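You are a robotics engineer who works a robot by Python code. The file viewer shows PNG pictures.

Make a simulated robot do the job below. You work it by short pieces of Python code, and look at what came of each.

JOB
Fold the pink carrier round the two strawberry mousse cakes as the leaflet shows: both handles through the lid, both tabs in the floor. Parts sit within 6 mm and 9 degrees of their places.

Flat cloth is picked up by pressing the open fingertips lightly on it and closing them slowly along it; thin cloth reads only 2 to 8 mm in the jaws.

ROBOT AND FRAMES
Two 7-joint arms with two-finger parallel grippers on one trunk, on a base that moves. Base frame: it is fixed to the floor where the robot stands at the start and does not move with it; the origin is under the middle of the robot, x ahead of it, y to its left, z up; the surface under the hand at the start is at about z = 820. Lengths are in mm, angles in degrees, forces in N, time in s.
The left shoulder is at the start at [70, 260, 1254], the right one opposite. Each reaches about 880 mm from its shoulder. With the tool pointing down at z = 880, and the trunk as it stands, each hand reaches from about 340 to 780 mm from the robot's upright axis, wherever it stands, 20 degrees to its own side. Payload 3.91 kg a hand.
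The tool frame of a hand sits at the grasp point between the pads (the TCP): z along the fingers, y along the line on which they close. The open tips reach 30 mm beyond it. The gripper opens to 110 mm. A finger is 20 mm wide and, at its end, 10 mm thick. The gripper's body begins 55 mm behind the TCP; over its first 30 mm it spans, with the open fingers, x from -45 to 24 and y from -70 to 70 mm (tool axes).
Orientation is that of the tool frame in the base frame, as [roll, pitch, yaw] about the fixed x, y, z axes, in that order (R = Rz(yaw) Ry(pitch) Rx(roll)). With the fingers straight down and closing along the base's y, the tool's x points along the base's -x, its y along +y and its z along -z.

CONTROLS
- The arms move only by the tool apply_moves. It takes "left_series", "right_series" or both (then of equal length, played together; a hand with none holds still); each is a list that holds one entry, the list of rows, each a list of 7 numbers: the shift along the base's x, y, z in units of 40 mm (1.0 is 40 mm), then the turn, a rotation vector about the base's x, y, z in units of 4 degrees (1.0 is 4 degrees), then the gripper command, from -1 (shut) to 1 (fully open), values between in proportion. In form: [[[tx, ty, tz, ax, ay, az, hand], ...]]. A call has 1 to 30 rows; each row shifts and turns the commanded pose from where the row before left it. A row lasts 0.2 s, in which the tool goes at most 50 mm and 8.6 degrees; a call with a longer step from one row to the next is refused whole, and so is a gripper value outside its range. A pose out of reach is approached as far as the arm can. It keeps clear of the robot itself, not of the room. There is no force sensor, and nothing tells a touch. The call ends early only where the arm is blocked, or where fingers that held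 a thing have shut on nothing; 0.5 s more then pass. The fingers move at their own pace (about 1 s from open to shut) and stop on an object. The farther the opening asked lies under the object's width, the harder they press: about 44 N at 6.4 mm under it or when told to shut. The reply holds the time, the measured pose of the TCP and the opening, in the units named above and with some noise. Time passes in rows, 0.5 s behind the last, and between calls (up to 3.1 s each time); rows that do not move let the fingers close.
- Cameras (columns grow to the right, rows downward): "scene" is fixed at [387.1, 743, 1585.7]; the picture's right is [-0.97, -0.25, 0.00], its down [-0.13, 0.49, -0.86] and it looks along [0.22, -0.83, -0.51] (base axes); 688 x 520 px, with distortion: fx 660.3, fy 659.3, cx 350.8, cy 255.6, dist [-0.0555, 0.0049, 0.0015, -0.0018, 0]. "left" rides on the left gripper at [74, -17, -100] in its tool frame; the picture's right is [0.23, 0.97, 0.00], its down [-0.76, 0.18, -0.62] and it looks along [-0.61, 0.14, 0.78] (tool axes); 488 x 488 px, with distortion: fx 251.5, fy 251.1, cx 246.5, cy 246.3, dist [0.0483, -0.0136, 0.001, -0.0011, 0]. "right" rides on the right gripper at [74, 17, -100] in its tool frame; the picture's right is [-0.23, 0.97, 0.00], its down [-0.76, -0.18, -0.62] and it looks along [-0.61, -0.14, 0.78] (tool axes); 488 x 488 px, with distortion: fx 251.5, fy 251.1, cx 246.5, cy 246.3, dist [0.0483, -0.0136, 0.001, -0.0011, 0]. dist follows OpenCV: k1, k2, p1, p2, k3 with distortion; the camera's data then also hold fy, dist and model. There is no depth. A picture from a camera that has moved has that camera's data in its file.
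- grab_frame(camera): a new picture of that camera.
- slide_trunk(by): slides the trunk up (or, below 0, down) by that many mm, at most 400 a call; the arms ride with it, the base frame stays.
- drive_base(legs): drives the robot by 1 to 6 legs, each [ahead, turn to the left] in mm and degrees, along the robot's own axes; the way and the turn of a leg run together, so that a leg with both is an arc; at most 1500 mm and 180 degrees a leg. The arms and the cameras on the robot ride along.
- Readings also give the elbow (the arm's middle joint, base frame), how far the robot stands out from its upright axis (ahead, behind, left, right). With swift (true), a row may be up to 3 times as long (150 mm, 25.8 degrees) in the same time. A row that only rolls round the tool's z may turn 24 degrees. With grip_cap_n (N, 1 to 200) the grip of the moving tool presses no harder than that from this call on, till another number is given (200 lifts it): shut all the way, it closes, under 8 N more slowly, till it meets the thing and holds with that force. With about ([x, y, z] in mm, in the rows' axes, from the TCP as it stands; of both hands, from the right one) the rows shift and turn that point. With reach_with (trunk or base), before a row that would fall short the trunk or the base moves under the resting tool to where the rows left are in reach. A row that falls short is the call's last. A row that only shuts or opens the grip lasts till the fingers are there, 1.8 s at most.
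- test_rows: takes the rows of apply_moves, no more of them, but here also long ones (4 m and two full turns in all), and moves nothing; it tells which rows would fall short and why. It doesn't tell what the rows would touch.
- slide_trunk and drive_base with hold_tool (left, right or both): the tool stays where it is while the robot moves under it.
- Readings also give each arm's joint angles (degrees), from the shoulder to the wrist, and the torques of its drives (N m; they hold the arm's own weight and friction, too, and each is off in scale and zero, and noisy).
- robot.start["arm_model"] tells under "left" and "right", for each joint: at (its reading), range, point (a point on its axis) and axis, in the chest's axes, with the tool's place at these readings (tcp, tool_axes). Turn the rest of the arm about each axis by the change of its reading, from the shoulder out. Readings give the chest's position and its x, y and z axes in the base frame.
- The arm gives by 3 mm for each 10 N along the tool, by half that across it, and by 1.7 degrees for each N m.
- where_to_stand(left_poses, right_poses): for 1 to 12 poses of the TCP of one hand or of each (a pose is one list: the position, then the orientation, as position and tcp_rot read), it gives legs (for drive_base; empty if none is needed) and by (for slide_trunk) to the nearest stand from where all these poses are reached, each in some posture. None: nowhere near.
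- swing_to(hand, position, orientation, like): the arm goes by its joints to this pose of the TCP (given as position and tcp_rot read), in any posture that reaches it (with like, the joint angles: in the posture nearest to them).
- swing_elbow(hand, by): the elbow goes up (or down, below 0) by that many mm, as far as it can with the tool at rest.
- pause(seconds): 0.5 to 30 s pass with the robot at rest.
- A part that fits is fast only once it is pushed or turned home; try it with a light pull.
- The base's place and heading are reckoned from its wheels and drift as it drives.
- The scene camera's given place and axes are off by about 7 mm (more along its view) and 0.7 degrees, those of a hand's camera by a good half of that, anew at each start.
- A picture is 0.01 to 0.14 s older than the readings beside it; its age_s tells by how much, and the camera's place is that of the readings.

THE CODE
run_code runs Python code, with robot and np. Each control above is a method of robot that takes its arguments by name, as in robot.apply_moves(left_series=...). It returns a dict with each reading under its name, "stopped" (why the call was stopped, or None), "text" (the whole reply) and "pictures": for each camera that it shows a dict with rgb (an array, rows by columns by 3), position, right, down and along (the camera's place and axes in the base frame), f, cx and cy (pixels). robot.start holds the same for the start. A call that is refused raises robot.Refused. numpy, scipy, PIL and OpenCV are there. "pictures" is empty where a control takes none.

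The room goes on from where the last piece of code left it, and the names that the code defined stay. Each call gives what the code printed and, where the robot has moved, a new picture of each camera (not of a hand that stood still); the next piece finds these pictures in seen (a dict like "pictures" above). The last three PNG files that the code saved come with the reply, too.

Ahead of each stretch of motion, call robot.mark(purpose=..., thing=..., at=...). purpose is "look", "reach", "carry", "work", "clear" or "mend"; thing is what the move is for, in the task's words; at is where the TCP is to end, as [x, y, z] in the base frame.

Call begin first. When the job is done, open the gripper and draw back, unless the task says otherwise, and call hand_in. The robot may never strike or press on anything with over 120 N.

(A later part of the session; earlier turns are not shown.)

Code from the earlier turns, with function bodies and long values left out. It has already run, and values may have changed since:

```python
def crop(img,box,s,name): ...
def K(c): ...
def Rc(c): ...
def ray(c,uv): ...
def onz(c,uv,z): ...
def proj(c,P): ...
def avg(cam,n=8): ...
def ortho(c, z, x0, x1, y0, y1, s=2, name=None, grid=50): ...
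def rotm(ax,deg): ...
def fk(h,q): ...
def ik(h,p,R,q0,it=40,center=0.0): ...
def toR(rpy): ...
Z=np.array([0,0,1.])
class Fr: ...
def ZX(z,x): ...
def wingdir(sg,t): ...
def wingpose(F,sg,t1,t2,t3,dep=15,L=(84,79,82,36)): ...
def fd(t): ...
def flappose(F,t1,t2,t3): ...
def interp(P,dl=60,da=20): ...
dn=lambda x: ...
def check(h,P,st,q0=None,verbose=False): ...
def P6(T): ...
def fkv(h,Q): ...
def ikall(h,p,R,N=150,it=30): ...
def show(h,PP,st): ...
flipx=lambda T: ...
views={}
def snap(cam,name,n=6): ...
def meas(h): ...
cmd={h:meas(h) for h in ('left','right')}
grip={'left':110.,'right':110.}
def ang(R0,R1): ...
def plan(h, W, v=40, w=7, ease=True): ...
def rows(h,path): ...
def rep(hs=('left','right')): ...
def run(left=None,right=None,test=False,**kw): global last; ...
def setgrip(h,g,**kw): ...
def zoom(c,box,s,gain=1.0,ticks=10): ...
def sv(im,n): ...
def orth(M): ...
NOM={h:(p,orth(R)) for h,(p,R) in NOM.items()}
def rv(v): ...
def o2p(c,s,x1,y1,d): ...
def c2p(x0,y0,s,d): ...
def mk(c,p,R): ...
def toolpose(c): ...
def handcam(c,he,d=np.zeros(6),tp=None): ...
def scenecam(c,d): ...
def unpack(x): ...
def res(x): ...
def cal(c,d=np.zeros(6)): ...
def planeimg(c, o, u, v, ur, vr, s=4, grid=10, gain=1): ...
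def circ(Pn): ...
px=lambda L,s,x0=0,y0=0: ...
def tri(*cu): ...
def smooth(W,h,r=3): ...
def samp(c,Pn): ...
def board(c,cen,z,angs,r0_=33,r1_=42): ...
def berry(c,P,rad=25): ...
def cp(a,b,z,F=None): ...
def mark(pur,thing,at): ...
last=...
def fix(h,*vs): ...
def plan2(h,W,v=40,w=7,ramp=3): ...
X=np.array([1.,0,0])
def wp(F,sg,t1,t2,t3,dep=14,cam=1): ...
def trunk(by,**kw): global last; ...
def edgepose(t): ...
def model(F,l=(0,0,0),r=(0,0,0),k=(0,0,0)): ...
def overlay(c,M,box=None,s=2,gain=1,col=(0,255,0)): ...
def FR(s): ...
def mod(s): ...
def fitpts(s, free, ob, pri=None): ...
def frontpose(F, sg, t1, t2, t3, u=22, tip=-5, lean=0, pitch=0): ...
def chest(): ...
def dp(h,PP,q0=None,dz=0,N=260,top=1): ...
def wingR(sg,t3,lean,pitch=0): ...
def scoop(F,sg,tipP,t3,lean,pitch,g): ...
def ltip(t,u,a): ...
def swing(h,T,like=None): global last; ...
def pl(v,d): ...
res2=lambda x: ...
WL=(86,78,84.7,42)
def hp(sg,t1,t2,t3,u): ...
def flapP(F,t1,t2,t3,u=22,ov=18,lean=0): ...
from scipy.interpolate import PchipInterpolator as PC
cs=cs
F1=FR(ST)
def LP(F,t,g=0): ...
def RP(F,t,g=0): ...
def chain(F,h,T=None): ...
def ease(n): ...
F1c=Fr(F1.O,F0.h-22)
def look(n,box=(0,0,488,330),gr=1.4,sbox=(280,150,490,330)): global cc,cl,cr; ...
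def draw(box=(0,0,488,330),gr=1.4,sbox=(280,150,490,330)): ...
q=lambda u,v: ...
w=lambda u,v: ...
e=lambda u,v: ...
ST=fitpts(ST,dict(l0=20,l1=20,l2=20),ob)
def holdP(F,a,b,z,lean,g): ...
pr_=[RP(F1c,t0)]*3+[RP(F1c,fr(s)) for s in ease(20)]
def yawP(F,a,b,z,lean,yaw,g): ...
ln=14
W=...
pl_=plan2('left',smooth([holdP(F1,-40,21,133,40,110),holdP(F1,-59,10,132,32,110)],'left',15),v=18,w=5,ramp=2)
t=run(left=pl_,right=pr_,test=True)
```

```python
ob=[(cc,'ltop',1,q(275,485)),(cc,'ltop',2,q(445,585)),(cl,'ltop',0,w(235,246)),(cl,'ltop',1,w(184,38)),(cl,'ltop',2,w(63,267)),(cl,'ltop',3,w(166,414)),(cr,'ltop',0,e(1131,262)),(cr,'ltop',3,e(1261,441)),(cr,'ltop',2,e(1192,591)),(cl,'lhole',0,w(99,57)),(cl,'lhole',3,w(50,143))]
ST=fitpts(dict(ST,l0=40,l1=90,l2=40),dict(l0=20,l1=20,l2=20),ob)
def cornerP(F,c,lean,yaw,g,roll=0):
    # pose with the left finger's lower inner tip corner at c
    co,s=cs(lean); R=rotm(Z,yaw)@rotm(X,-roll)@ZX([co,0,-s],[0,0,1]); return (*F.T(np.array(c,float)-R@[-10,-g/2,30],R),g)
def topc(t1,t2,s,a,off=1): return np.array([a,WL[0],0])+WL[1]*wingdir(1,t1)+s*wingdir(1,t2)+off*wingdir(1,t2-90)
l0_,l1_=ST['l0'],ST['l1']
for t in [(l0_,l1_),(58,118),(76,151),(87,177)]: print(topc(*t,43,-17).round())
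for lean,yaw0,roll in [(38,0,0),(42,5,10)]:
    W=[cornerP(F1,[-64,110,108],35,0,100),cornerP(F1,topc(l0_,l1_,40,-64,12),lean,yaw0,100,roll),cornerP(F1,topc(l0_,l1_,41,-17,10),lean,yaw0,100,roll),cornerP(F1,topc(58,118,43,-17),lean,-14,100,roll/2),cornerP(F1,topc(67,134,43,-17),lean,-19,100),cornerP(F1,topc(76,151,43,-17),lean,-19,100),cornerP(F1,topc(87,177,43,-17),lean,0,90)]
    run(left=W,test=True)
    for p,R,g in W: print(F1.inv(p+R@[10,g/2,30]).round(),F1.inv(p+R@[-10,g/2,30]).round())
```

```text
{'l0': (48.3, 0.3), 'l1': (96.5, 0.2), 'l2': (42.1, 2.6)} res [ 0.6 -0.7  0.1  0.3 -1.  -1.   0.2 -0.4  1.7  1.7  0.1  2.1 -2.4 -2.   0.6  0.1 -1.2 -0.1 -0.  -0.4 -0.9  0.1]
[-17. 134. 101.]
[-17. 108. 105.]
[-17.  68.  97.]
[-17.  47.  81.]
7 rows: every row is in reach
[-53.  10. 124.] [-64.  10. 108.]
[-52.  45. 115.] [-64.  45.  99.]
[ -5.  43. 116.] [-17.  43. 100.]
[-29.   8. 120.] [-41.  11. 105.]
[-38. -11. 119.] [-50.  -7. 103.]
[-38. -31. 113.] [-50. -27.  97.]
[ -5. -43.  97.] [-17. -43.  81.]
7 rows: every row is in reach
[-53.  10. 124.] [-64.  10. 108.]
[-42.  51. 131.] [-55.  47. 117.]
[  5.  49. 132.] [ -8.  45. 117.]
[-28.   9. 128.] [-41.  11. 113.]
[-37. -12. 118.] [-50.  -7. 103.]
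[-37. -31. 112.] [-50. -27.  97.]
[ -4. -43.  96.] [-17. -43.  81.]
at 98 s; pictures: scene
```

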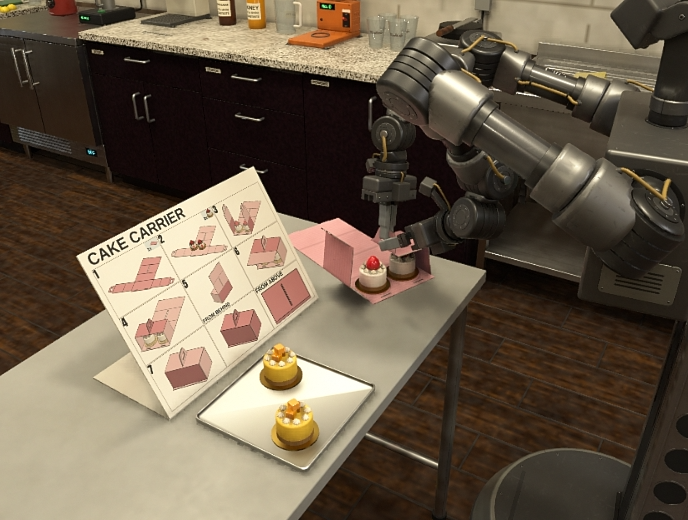

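```python
lean=38
W=[cornerP(F1,[-66,110,108],35,0,104),cornerP(F1,topc(l0_,l1_,38,-66,16),lean,0,100),cornerP(F1,topc(l0_,l1_,39,-17,12),lean,-4,100),cornerP(F1,topc(l0_+2,l1_+4,41,-17),lean,-9,100),cornerP(F1,topc(59,118,42,-17),lean,-17,100),cornerP(F1,topc(67,134,43,-17),lean,-19,100),cornerP(F1,topc(76,153,43,-17),lean,-17,100),cornerP(F1,topc(83,174,43,-17),lean,0,96)]
pl_=plan2('left',smooth(W,'left',9),v=16,w=5,ramp=2)
fr=PC([0,1],[(101,176,78),(86,178,88)]); pr_=[RP(F1c,fr(s)) for s in ease(10)]
t=run(left=pl_,right=pr_,test=True)
if 'short' not in t['text']:
    mark('work','left top and handle of the pink carrier',pl_[-1][0])
    run(left=pl_,right=pr_)
    ST.update(r0=86,r1=178,r2=88,l0=83,l1=174,l2=100); look(29)
```

```text
19 rows: every row is in reach
left t 102.5 p [ 600.1 -425.6  933.5] err [1.4 1.7 3.5] [ 0.8 -1.   0.1] gap 97.4 q [ 101.   14. -112.  130.  -61.  -56.  -10.] elb [ 585. -131. 1215.] chest 1152.7
right t 102.5 p [ 620.  -462.3  952.4] err [-1.4 -0.2  0.2] [-0.5  0.1 -0. ] gap 0.7 q [ 108.   -1. -110.   78.  -69.   30.   21.] elb [ 489. -674. 1262.] chest 1152.7
at 103 s; pictures: scene, right, left, o1.png, o2.png
```

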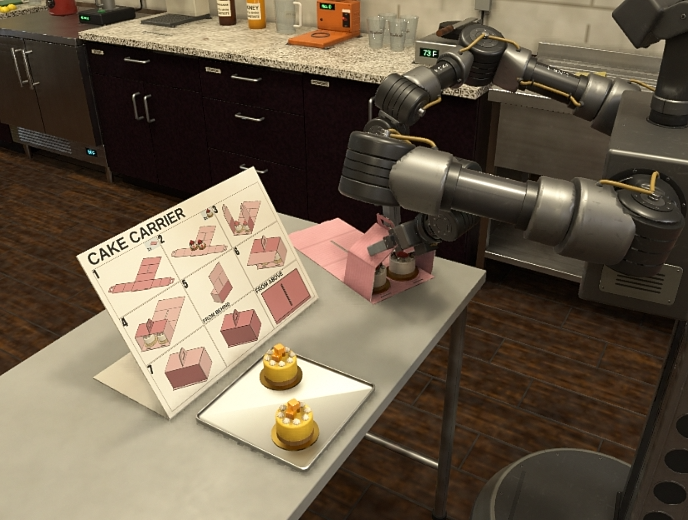

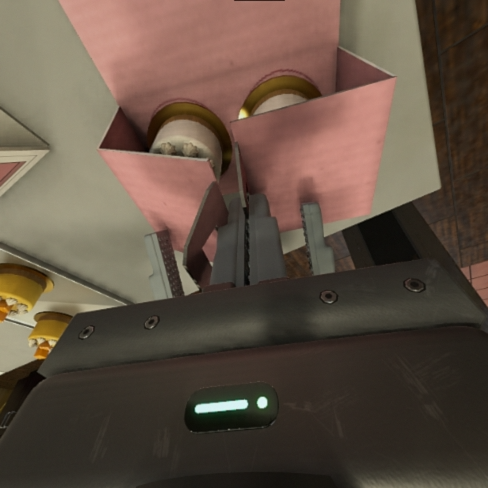

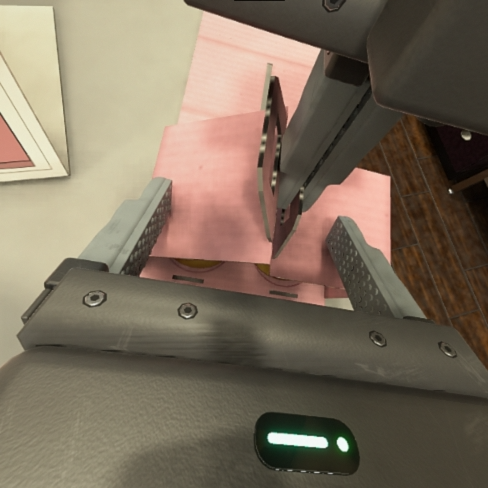

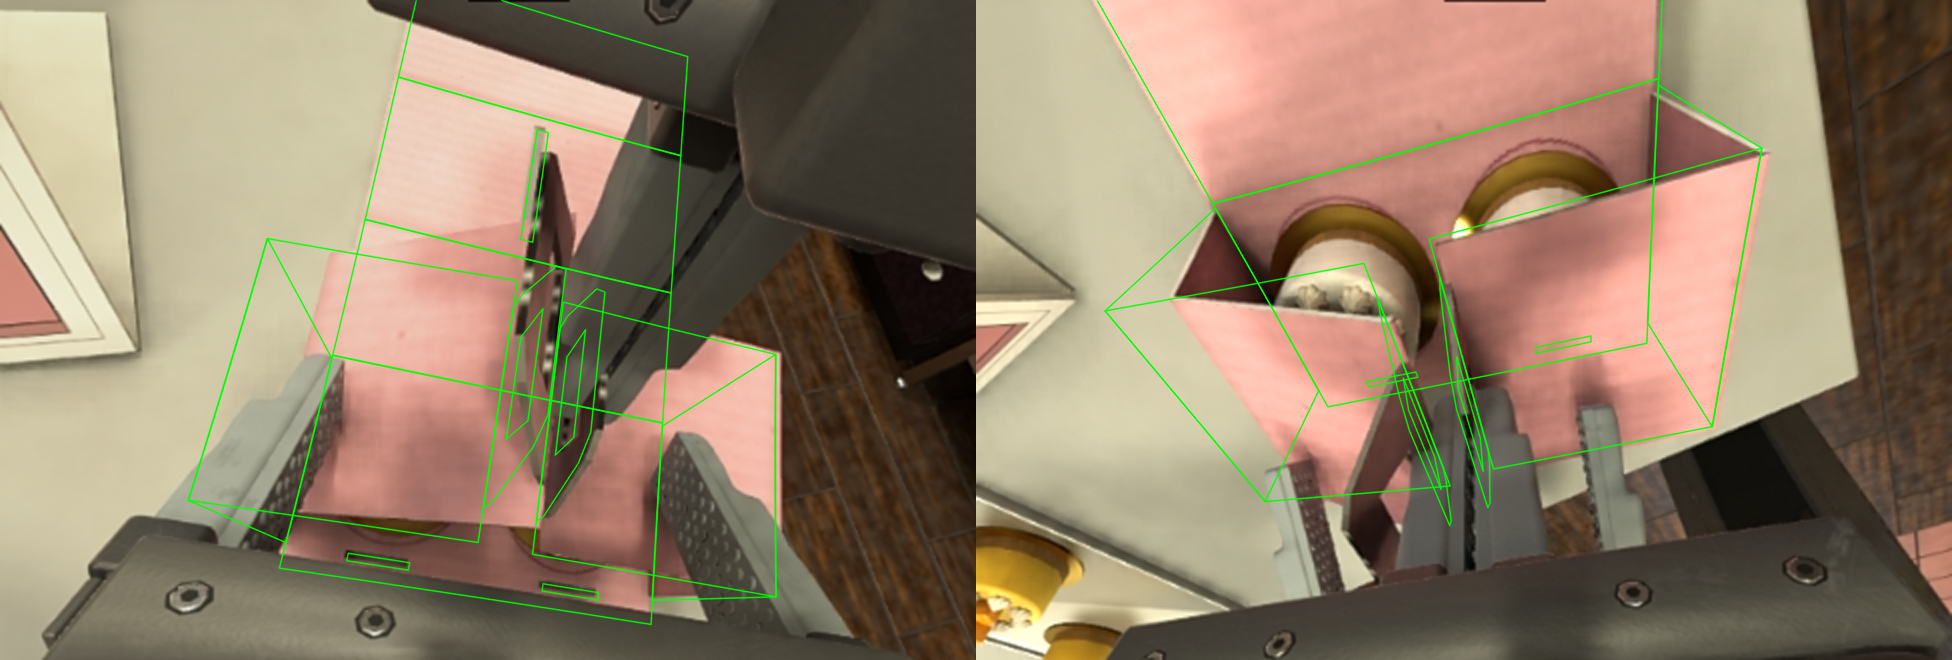

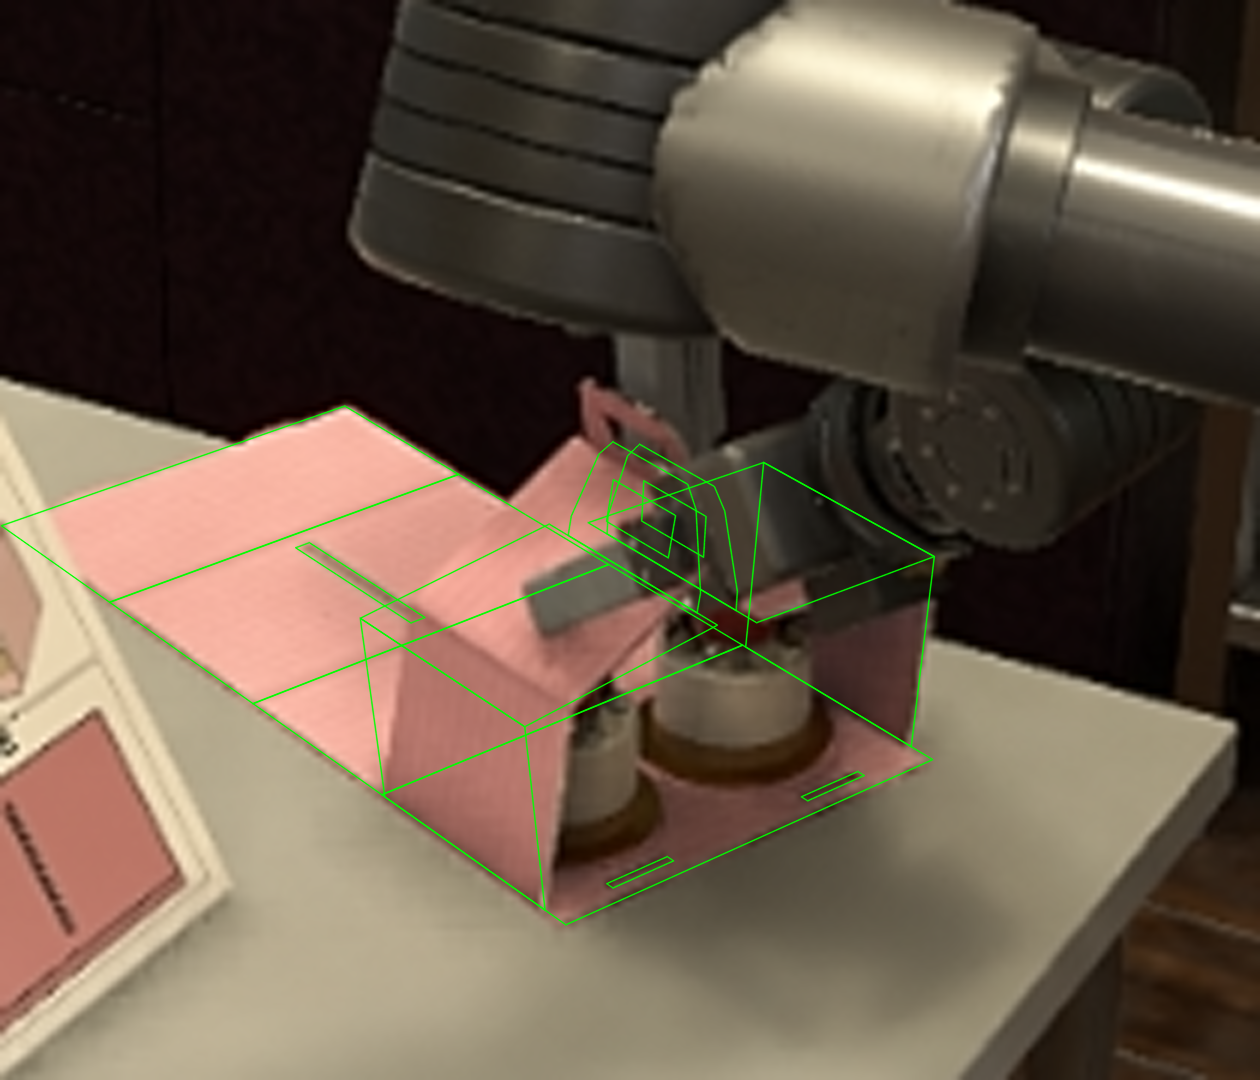

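```python
ob=[(cc,'ltop',1,q(580,436)),(cc,'ltop',3,q(570,706)),(cl,'ltop',0,w(330,255)),(cl,'ltop',1,w(576,212)),(cl,'ltop',2,w(541,527)),(cl,'ltop',3,w(300,512)),(cr,'ltop',0,e(1172,297)),(cr,'ltop',1,e(1394,320)),(cr,'lhan',3,e(1346,531)),(cc,'lhan',3,q(588,378))]
ST=fitpts(dict(ST,l0=98,l1=145,l2=80),dict(l0=20,l1=20,l2=20),ob)
p,R=toolpose(cl); print('corner',F1.inv(p+R@[-10,-48.7,30]),F1.inv(p+R@[-10,48.7,30]),'crease',topc(ST['l0'],ST['l1'],0,0),'end',topc(ST['l0'],ST['l1'],85,0))
p,R=toolpose(cr); print('rtip',F1.inv(p+30*R[:,2])); print(last['left_joint torques'],last['right_joint torques'])
sv(np.hstack([zoom(cl,(130,40,400,310),3.5,1,0),zoom(cr,(80,40,350,310),3.5,1.5,0)]),'o3.png')
```

```text
{'l0': (99.0, 0.3), 'l1': (150.3, 0.5), 'l2': (67.7, 0.7)} res [ -0.9  -0.3   0.9   0.1   2.2   0.2   1.8   1.3   0.3   2.  -16.2   0.6  -1.   -0.7  -1.   -1.3  -0.2   1.   -0.1  -0.7]
corner [-17.03123765  59.27228687  88.37588149] [-16.90909547 -38.1051153   86.28145355] crease [ 0.         74.27991007 77.90648379] end [  0.           0.42451626 119.98237719]
rtip [  1.48020135  -8.56835194 105.64963004]
[16.54, -0.34, 4.75, 0.07, 1.35, 0.75, 0.03] [21.24, 3.04, 7.26, -2.95, 1.19, -0.11, 0.19]
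at 103 s; pictures: o3.png
```

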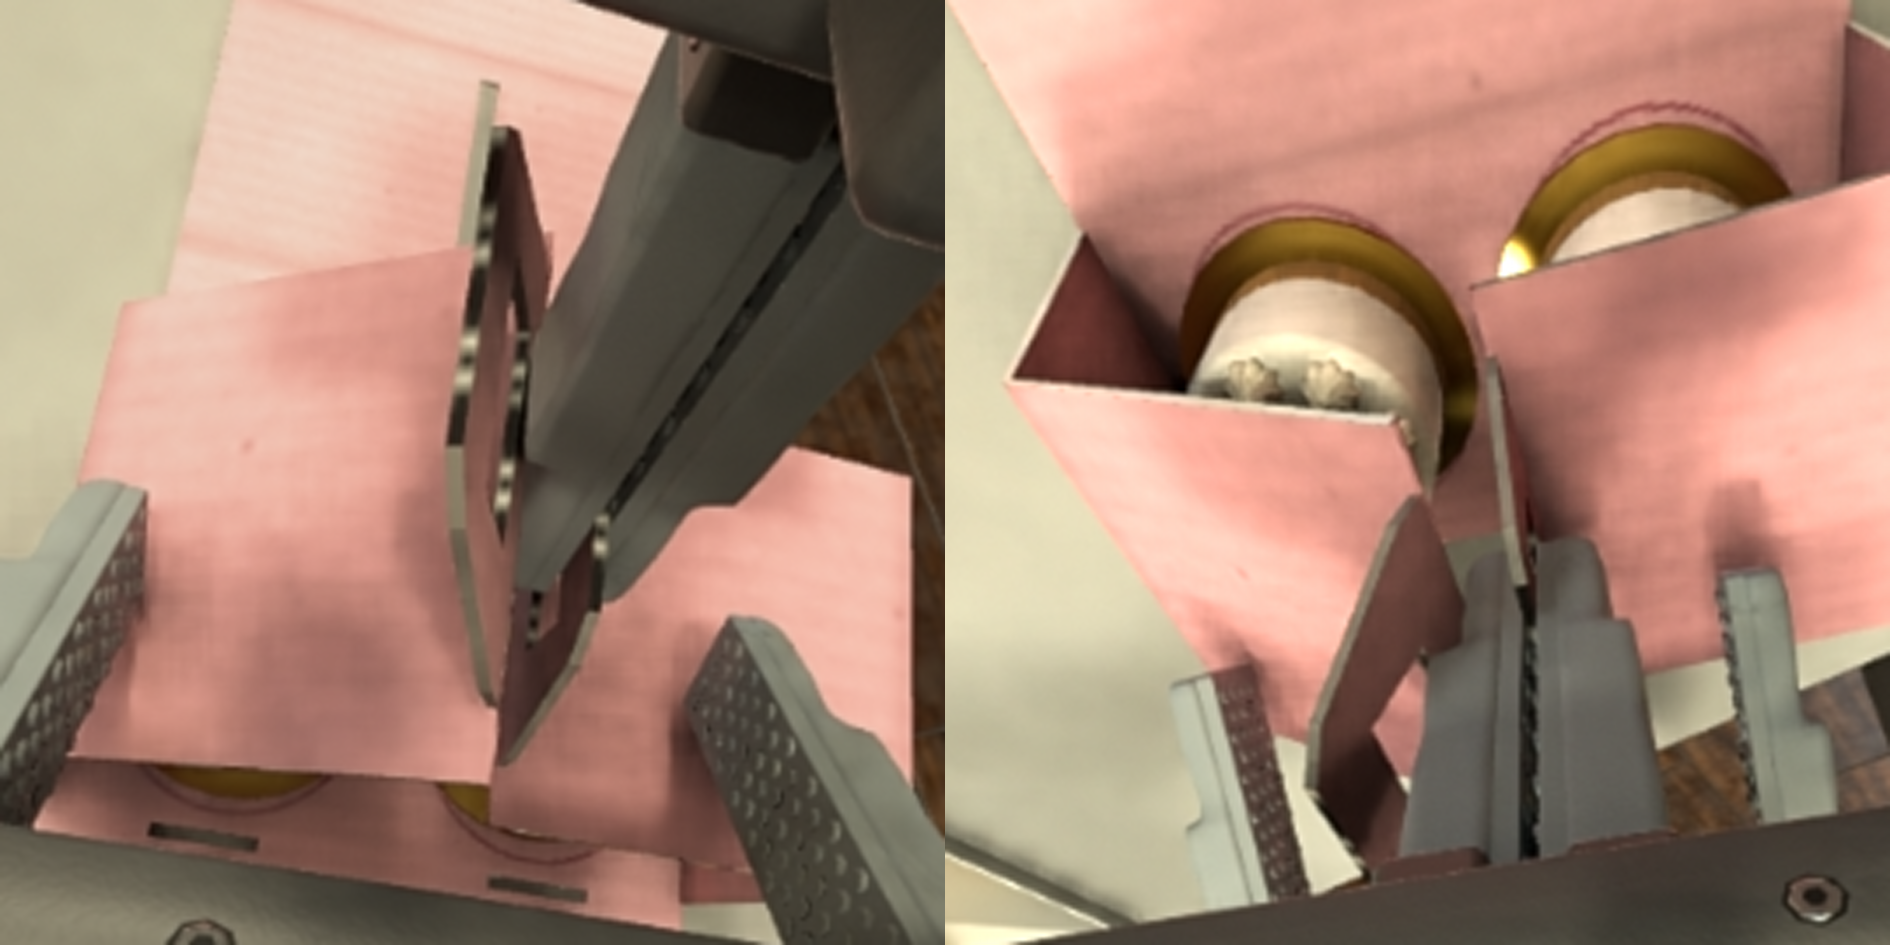

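```python
def symP(F,h,z,a=-14,lean=38,b=0): return cornerP(F,[a,h+b,z],lean,0,2*h)
pl_=plan2('left',smooth([symP(F1,49,100,-16,b=8),symP(F1,49,112,b=0)],'left',6),v=7,ramp=1); pl_=[(p,R,96) for p,R,g in pl_]
fr=PC([0,1],[(86,178,88),(81,156,92)]); pr_=[RP(F1c,fr(0))]*2+[RP(F1c,fr(s)) for s in ease(6)]
t=run(left=pl_,right=pr_,test=True)
if 'short' not in t['text']:
    mark('mend','both handles of the pink carrier',pl_[-1][0])
    run(left=pl_,right=pr_)
    ST.update(r0=81,r1=156,r2=92,l0=82,l1=147,l2=93); look(30)
```

```text
8 rows: every row is in reach
left t 104.6 p [ 598.3 -433.1  958.4] err [ 0.3 -0.2 -0.6] [ 0.2 -0.  -0.3] gap 97.1 q [ 105.   13. -110.  131.  -63.  -51.   -7.] elb [ 575. -138. 1242.] chest 1152.1
right t 104.6 p [ 614.4 -468.8  982.4] err [-0.5  1.5 -0.5] [-0.2 -0.2  0. ] gap 0.9 q [ 114.   -3. -114.   78.  -69.   38.   21.] elb [ 480. -662. 1290.] chest 1152.1
at 105 s; pictures: scene, right, left, o1.png, o2.png
```

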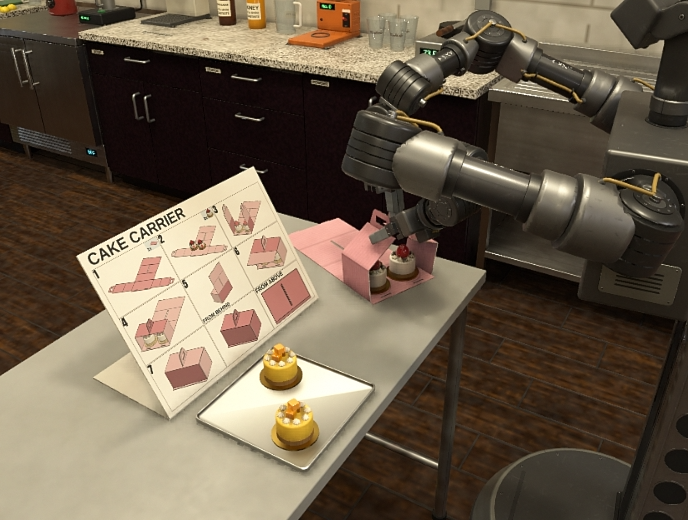

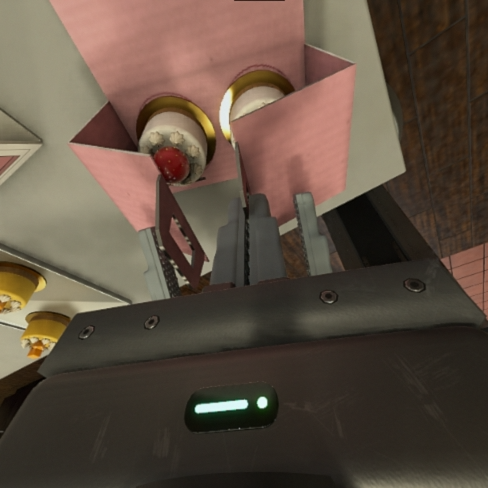

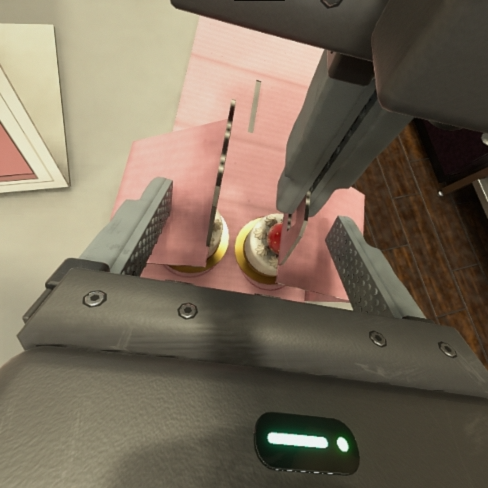

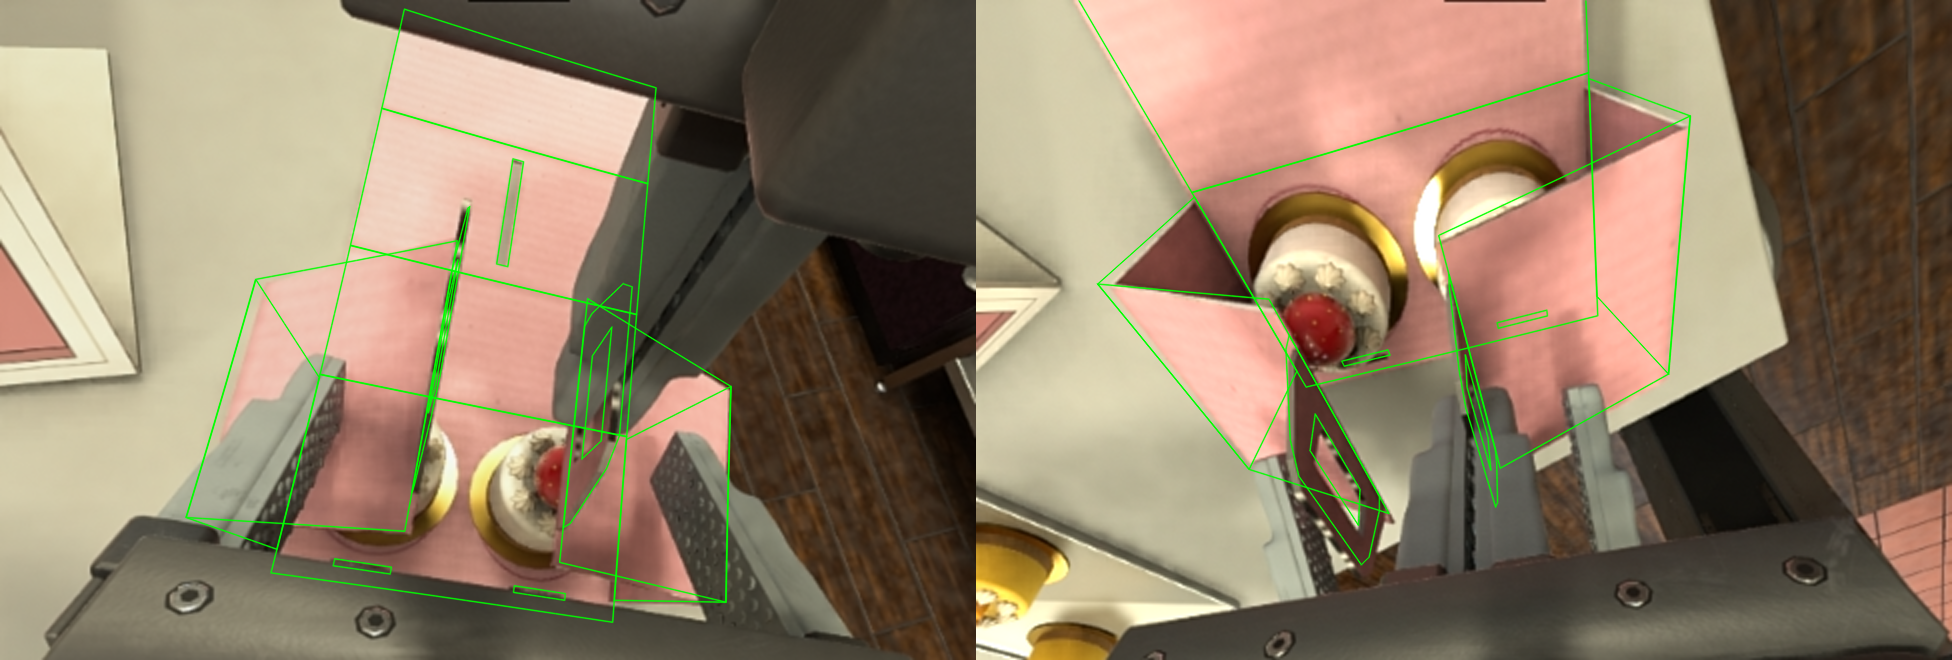

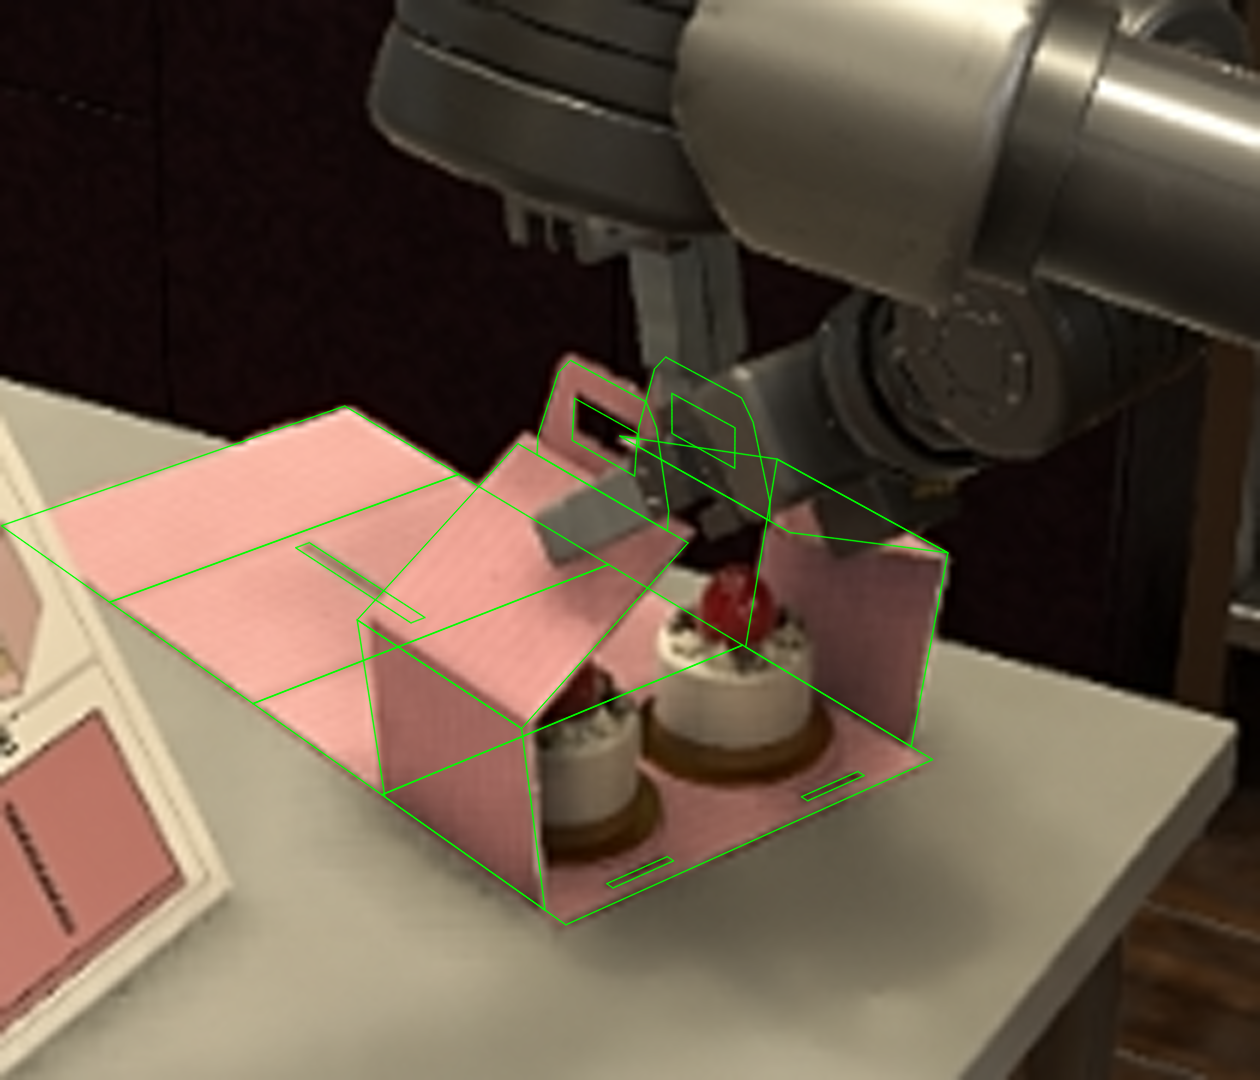

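```python
p,R=cmd['right']
pre=flapP(F1,0,0,0,ov=-30)
W=[(p+[0,0,50],R,16),(F1.p(40,-110,215),F1.R@ZX([0,0.35,-1],[0.8,-0.6,0]),30),(F1.p(150,-200,150),F1.R@ZX([0.1,0.85,-0.5],[-0.4,-0.5,-0.8]),30),(pre[0]+F1.R@[0,-20,25],pre[1],30),(*pre,30)]
pr_=[(p,R,16)]+plan2('right',smooth(W,'right',30),v=40,w=8.3,ramp=1); pr_=[(a,b,max(g,16)) for a,b,g in pr_]
pl_=plan2('left',smooth([symP(F1,44,97,-16,30),symP(F1,36,86,-17,20),symP(F1,30,81,-17,14)],'left',6),v=7,w=4,ramp=1)
pl_=[(*cmd['left'],96)]*4+pl_
t=run(left=pl_,right=pr_,test=True)
```

```text
28 rows: every row is in reach
at 105 s; pictures: scene
```

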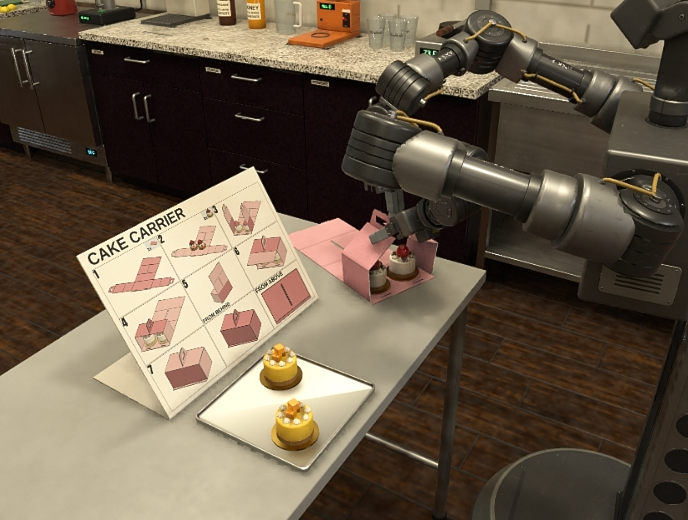

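```python
W[0]=(p+[0,0,72],R,16)
pr_=[(p,R,16)]+plan2('right',smooth(W,'right',30),v=40,w=8.3,ramp=1); pr_=[(a,b,max(g,16)) for a,b,g in pr_]
mark('work','both handles of the pink carrier',pl_[-1][0])
run(left=pl_,right=pr_)
ST.update(r0=90,r1=179,r2=91,l0=90,l1=179,l2=91); look(31)
```

```text
left t 107.4 p [ 593.7 -428.1  934.5] err [ 5.3 -2.7 15.8] [ 7.7  9.2 -0.2] gap 77.2 q [  92.   19. -110.  133.  -54.  -74.  -23.] elb [ 586. -106. 1153.] chest 1150.0
right t 107.4 p [ 590.6 -583.2 1026.8] err [-136.4  135.7  206.1] [-93.1 -72.7  74.9] gap 29.2 q [ 113.   32. -101.  112.  -59.   12.   70.] elb [ 404. -878. 1276.] chest 1150.0
at 107 s; pictures: scene, right, left, o1.png, o2.png
```

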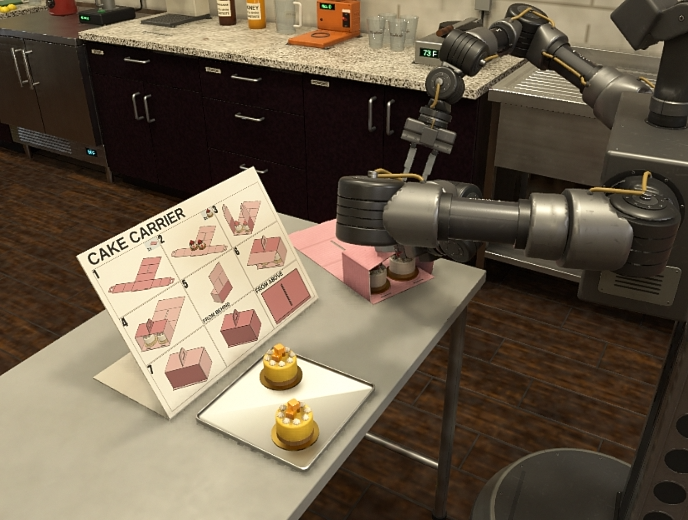

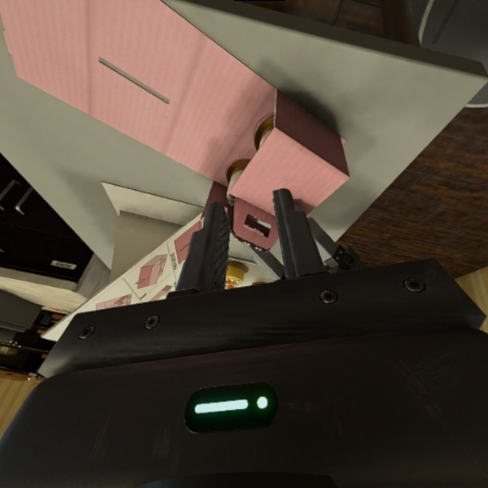

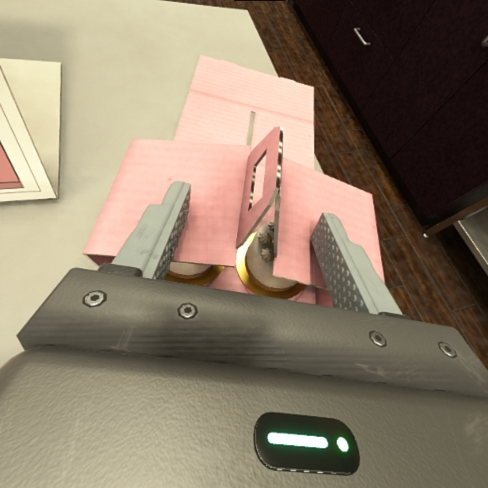

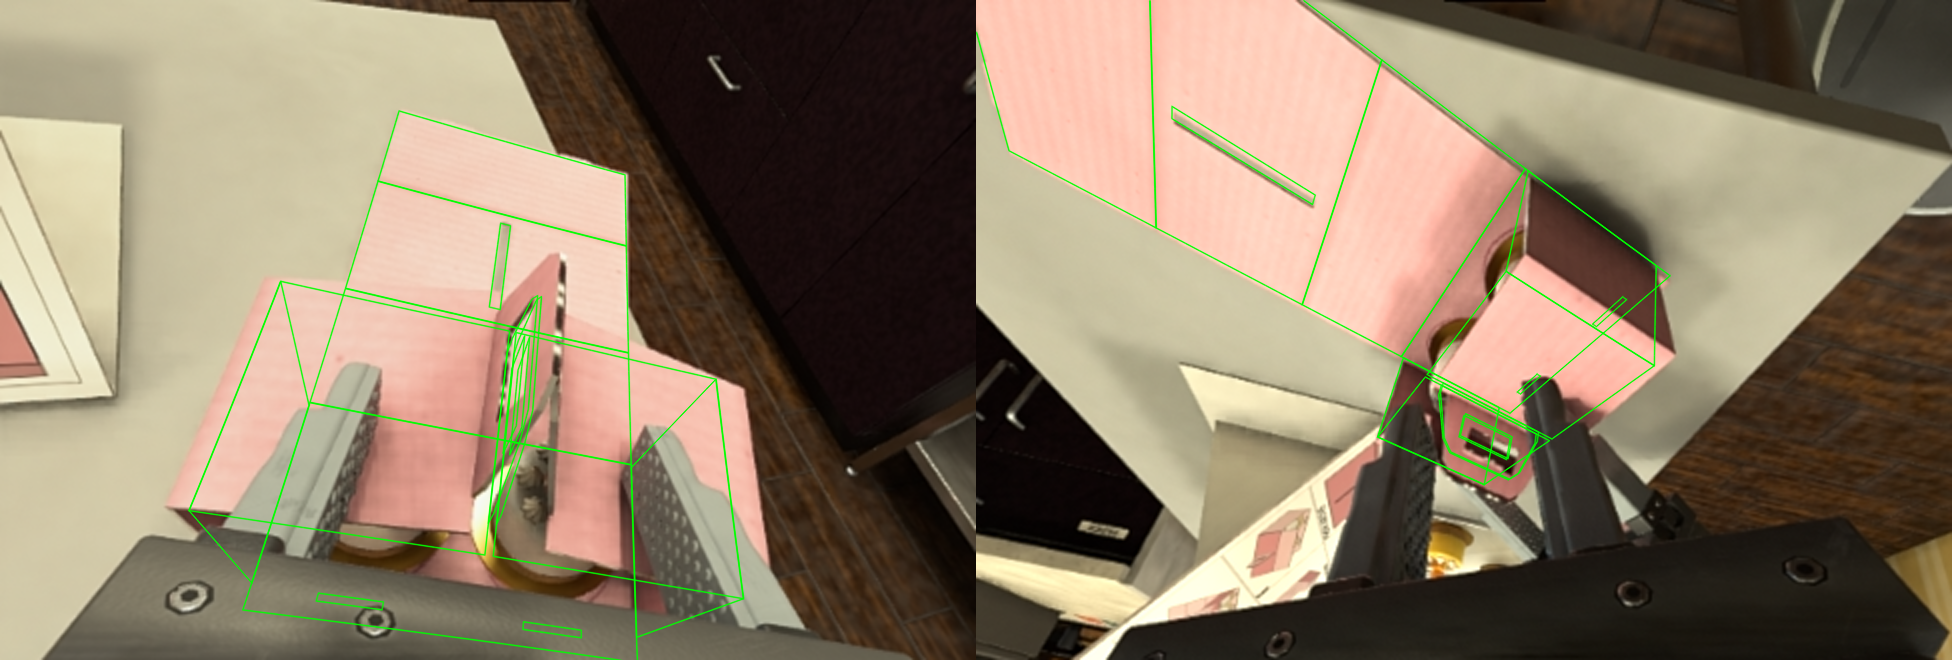

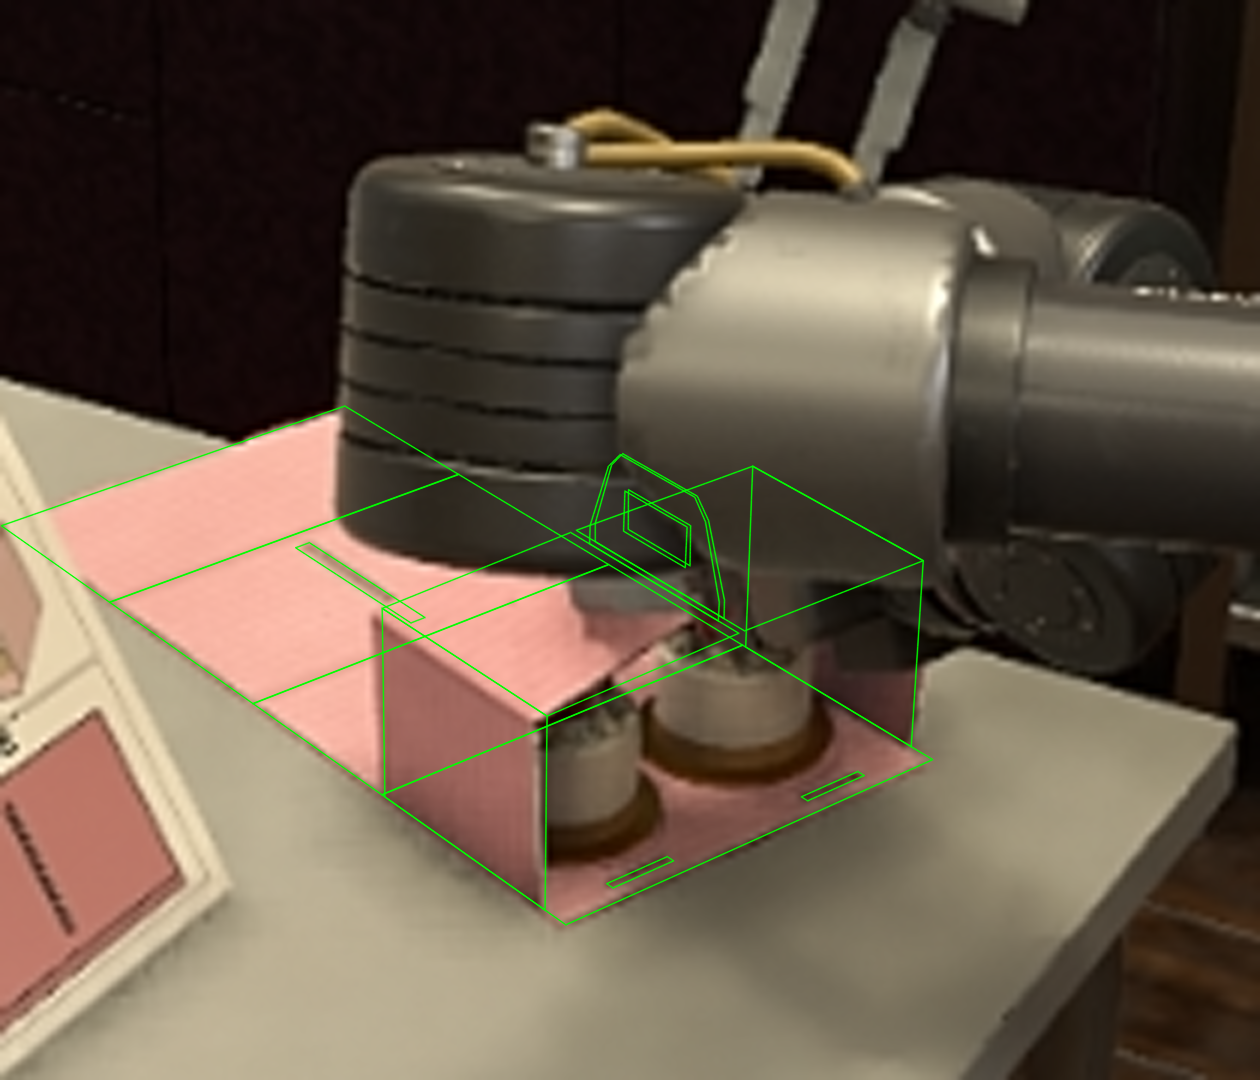

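```python
print(last['text']); print([k for k in last])
for h,pa in (('left',pl_),('right',pr_)):
    p,R=meas(h); print(h,[(round(float(np.linalg.norm(p-a[0])),1),round(float(ang(R,a[1])),1)) for a in pa[:13]])
```

```text
time_s: 107.4
left_position: [593.7, -428.1, 934.5]
left_tcp_rot: [-179.2, -64.0, -38.9]
left_finger_gap: 77.2
left_joint angles: [92.4, 18.6, -109.7, 133.0, -53.5, -73.9, -23.3]
left_joint torques: [19.98, 1.26, 6.51, 0.72, 0.69, -0.79, -0.27]
left_elbow: [585.8, -106.0, 1153.0]
left hand out of reach, approached as far as the arm can: row 9 (row 9: the arm can't take that pose from this posture; short by 4.0 mm and 2.0 degrees)
right_position: [590.6, -583.2, 1026.8]
right_tcp_rot: [-164.1, 19.6, -80.9]
right_finger_gap: 29.2
right_joint angles: [113.4, 32.5, -101.1, 112.4, -58.9, 12.5, 70.2]
right_joint torques: [18.7, 0.71, 7.44, -1.49, 0.87, 0.01, 0.15]
right_elbow: [403.8, -878.3, 1276.5]
left joints allow a turn about the tool's z of: [150.0, -200.0]
right joints allow a turn about the tool's z of: [100.0, -250.0]
trunk travel left (down, up): [-663.0, 277.0]
robot x, y, heading: [99.5, -385.5, -9.0]
stands out: [570.0, 284.0, 430.0, 508.0]
chest position: [97.3, -385.4, 1150.0]
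chest axes: [[0.9872, -0.1592, 0.0], [0.1592, 0.9872, 0.0003], [-0.0001, -0.0003, 1.0]]
['stopped', 'text', 'time_s', 'left_position', 'left_tcp_rot', 'left_finger_gap', 'left_joint angles', 'left_joint torques', 'left_elbow', 'left hand out of reach, approached as far as the arm can', 'right_position', 'right_tcp_rot', 'right_finger_gap', 'right_joint angles', 'right_joint torques', 'right_elbow', "left joints allow a turn about the tool's z of", "right joints allow a turn about the tool's z of", 'trunk travel left (down, up)', 'robot x, y, heading', 'stands out', 'chest position', 'chest axes', 'pictures']
left [(25.4, 12.0), (25.4, 12.0), (25.4, 12.0), (25.4, 12.0), (22.1, 10.6), (15.6, 7.8), (9.0, 4.8), (2.9, 1.2), (4.0, 2.6), (9.4, 6.4), (14.4, 10.1), (16.9, 12.0)]
right [(123.5, 50.6), (117.9, 50.6), (112.1, 48.8), (93.9, 40.7), (73.9, 32.6), (53.7, 24.7), (34.3, 16.7), (16.5, 8.5), (1.1, 0.3), (14.8, 8.0), (29.5, 16.3), (44.3, 24.6), (59.0, 32.9)]
at 107 s; pictures: none, as the robot has not moved
```

```python
import re
def run(left=None,right=None,test=False,**kw):
    global last
    PP={h:list(p) for h,p in (('left',left),('right',right)) if p}
    n=max(len(p) for p in PP.values())
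    for h in PP: PP[h]+= [PP[h][-1]]*(n-len(PP[h]))
    if test:
        k=int(np.ceil(n/30)); idx=list(range(n-1,-1,-k))[::-1]
        t=robot.test_rows(**{h+'_series':[rows(h,[p[i] for i in idx])] for h,p in PP.items()}); print(n,'rows:',t['text']); return t
    for i in range(0,n,30):
        r=robot.apply_moves(**{h+'_series':[rows(h,p[i:i+30])] for h,p in PP.items()},**kw); last=r
        for h,p in PP.items(): e=p[i:i+30][-1]; cmd[h]=(e[0],e[1]); grip[h]=e[2]
        sh=[k+': '+str(r[k]) for k in r if 'out of reach' in k]
        if r['stopped'] or sh:
            print('STOPPED',r['stopped'],sh); m=re.search(r'row (\d+)',str(r['stopped'])+str(sh))
            for h,p in PP.items():
                if m: grip[h]=p[i+int(m.group(1))-1][2]
                cmd[h]=meas(h)
            rep(PP); return False
    rep(PP); return True
cmd['right']=pr_[8][:2]; grip['right']=30; rest_r=pr_[9:]
cmd['left']=toolpose(views['L31']); grip['left']=pl_[8][2]
def segd(p,a,b): t=np.clip((p-a)@(b-a)/((b-a)@(b-a)),0,1); return np.linalg.norm(p-a-t*(b-a))
def selfm(h,T,dz=0,k=12):
    o,Rr=chest(); o=o+[0,0,dz]; Q,P=ikall(h,Rr.T@(T[0]-o),Rr.T@T[1],400); P=P@Rr.T+o; cam=T[0]+T[1]@(NOM[h][0]+[8,0,-10])
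    idx=np.argsort(-P[:,3,2])
    for i in idx[np.linspace(0,len(idx)-1,k).astype(int)]: print(Q[i].round(),'elb',F1.inv(P[i,3]).round(),'cam-forearm',segd(cam,P[i,3],P[i,4]).round())
o,Rr=chest(); p,R,P,_=fk('left',last['left_joint angles']); print('now',segd(p+R@(NOM['left'][0]+[8,0,-10]),P[3],P[4]),F1.inv(P@Rr.T+o).round())
selfm('left',symP(F1,30,81,-17,14))
for ln in (26,22,18,14): run(left=plan2('left',[symP(F1,30,81,-17,ln)],v=5,w=3,ramp=1),test=True)
```

```text
now 103.15975191005153 [[-485.  -72.  329.]
 [-520.   -9.  329.]
 [-443.   75.  334.]
 [-242.  250.  334.]
 [-199.   30.  267.]
 [-210.    1.  196.]
 [-161.    1.  172.]]
[ 106.   -6. -145.  131.  -41.  -95.    7.] elb [-172.  121.  409.] cam-forearm 77.0
[  86.   11. -114.  131.  -81.  -95.    8.] elb [-213.  211.  290.] cam-forearm 76.0
[  86.   11. -114.  131.  -82.  -95.    8.] elb [-213.  211.  288.] cam-forearm 76.0
[  53.   24. -106.  131.   77.  -58. -172.] elb [-334.  237.  108.] cam-forearm 191.0
[  42.   25.  -90.  131.   63.  -58. -172.] elb [-374.  223.   67.] cam-forearm 191.0
[  30.   23.  -73.  131.   46.  -58. -173.] elb [-416.  189.   22.] cam-forearm 191.0
[  16.   16.  -51.  131.   25.  -58. -174.] elb [-455.  121.  -22.] cam-forearm 191.0
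[  -3.  -21.   -4.  131.  -36.  -58. -177.] elb [-444. -124.  -24.] cam-forearm 192.0
[  -3.  -20.   -5.  131.  -34.  -58. -177.] elb [-447. -117.  -27.] cam-forearm 191.0
[  10.   11.  -41.  131.   14.  -58. -175.] elb [-467.   77.  -37.] cam-forearm 191.0
[   0.   -6.  -20.  131.  -14.  -58. -176.] elb [-469.  -39.  -46.] cam-forearm 191.0
[   2.   -1.  -25.  131.   -6.  -58. -176.] elb [-473.   -6.  -47.] cam-forearm 191.0
4 rows: every row is in reach
4 rows: left hand would fall short: row 2, 3 (row 2: the arm can't take that pose from this posture; short by 4.0 mm and 1.0 degrees; another posture of the arm reaches the last pose; with reach_with the robot looks for a place from which the rows are in reach)
4 rows: left hand would fall short: row 2, 3 (row 2: the arm can't take that pose from this posture; short by 4.0 mm and 2.0 degrees; another posture of the arm reaches the last pose; with reach_with the robot looks for a place from which the rows are in reach)
6 rows: left hand would fall short: row 4, 5 (row 4: the arm can't take that pose from this posture; short by 3.0 mm and 2.0 degrees; another posture of the arm reaches the last pose; with reach_with the robot looks for a place from which the rows are in reach)
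at 107 s; pictures: scene
```

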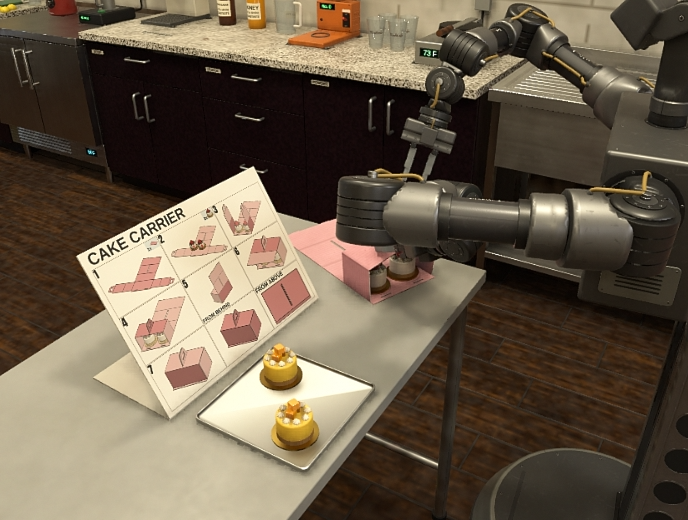

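```python
pl_=plan2('left',[symP(F1,31,81,-17,26.5)],v=5,w=3,ramp=1)
T=pl_[-1]; pl_+=[(T[0],T[1],g) for g in (52,42,32,22,14)]
pr_=plan2('right',rest_r,v=40,w=8.3,ramp=1)
t=run(left=pl_,right=pr_,test=True)
if 'short' not in t['text']:
    mark('work','both handles of the pink carrier',T[0])
    run(left=pl_,right=pr_); look(32)
```

```text
20 rows: every row is in reach
left t 112.4 p [ 593.  -427.7  924.5] err [1.2 0.4 0.5] [-0.   0.   0.4] gap 13.3 q [  84.   24. -104.  132.  -42.  -75.  -43.] elb [ 577.  -73. 1104.] chest 1153.2
right t 112.4 p [ 726.  -717.5  820.9] err [-1.   1.4  0.2] [ 0.1 -0.1  0.1] gap 29.2 q [ 49.  39. -75.  61.   5.  44. 151.] elb [ 329. -904.  956.] chest 1153.2
at 112 s; pictures: scene, right, left, o1.png, o2.png
```

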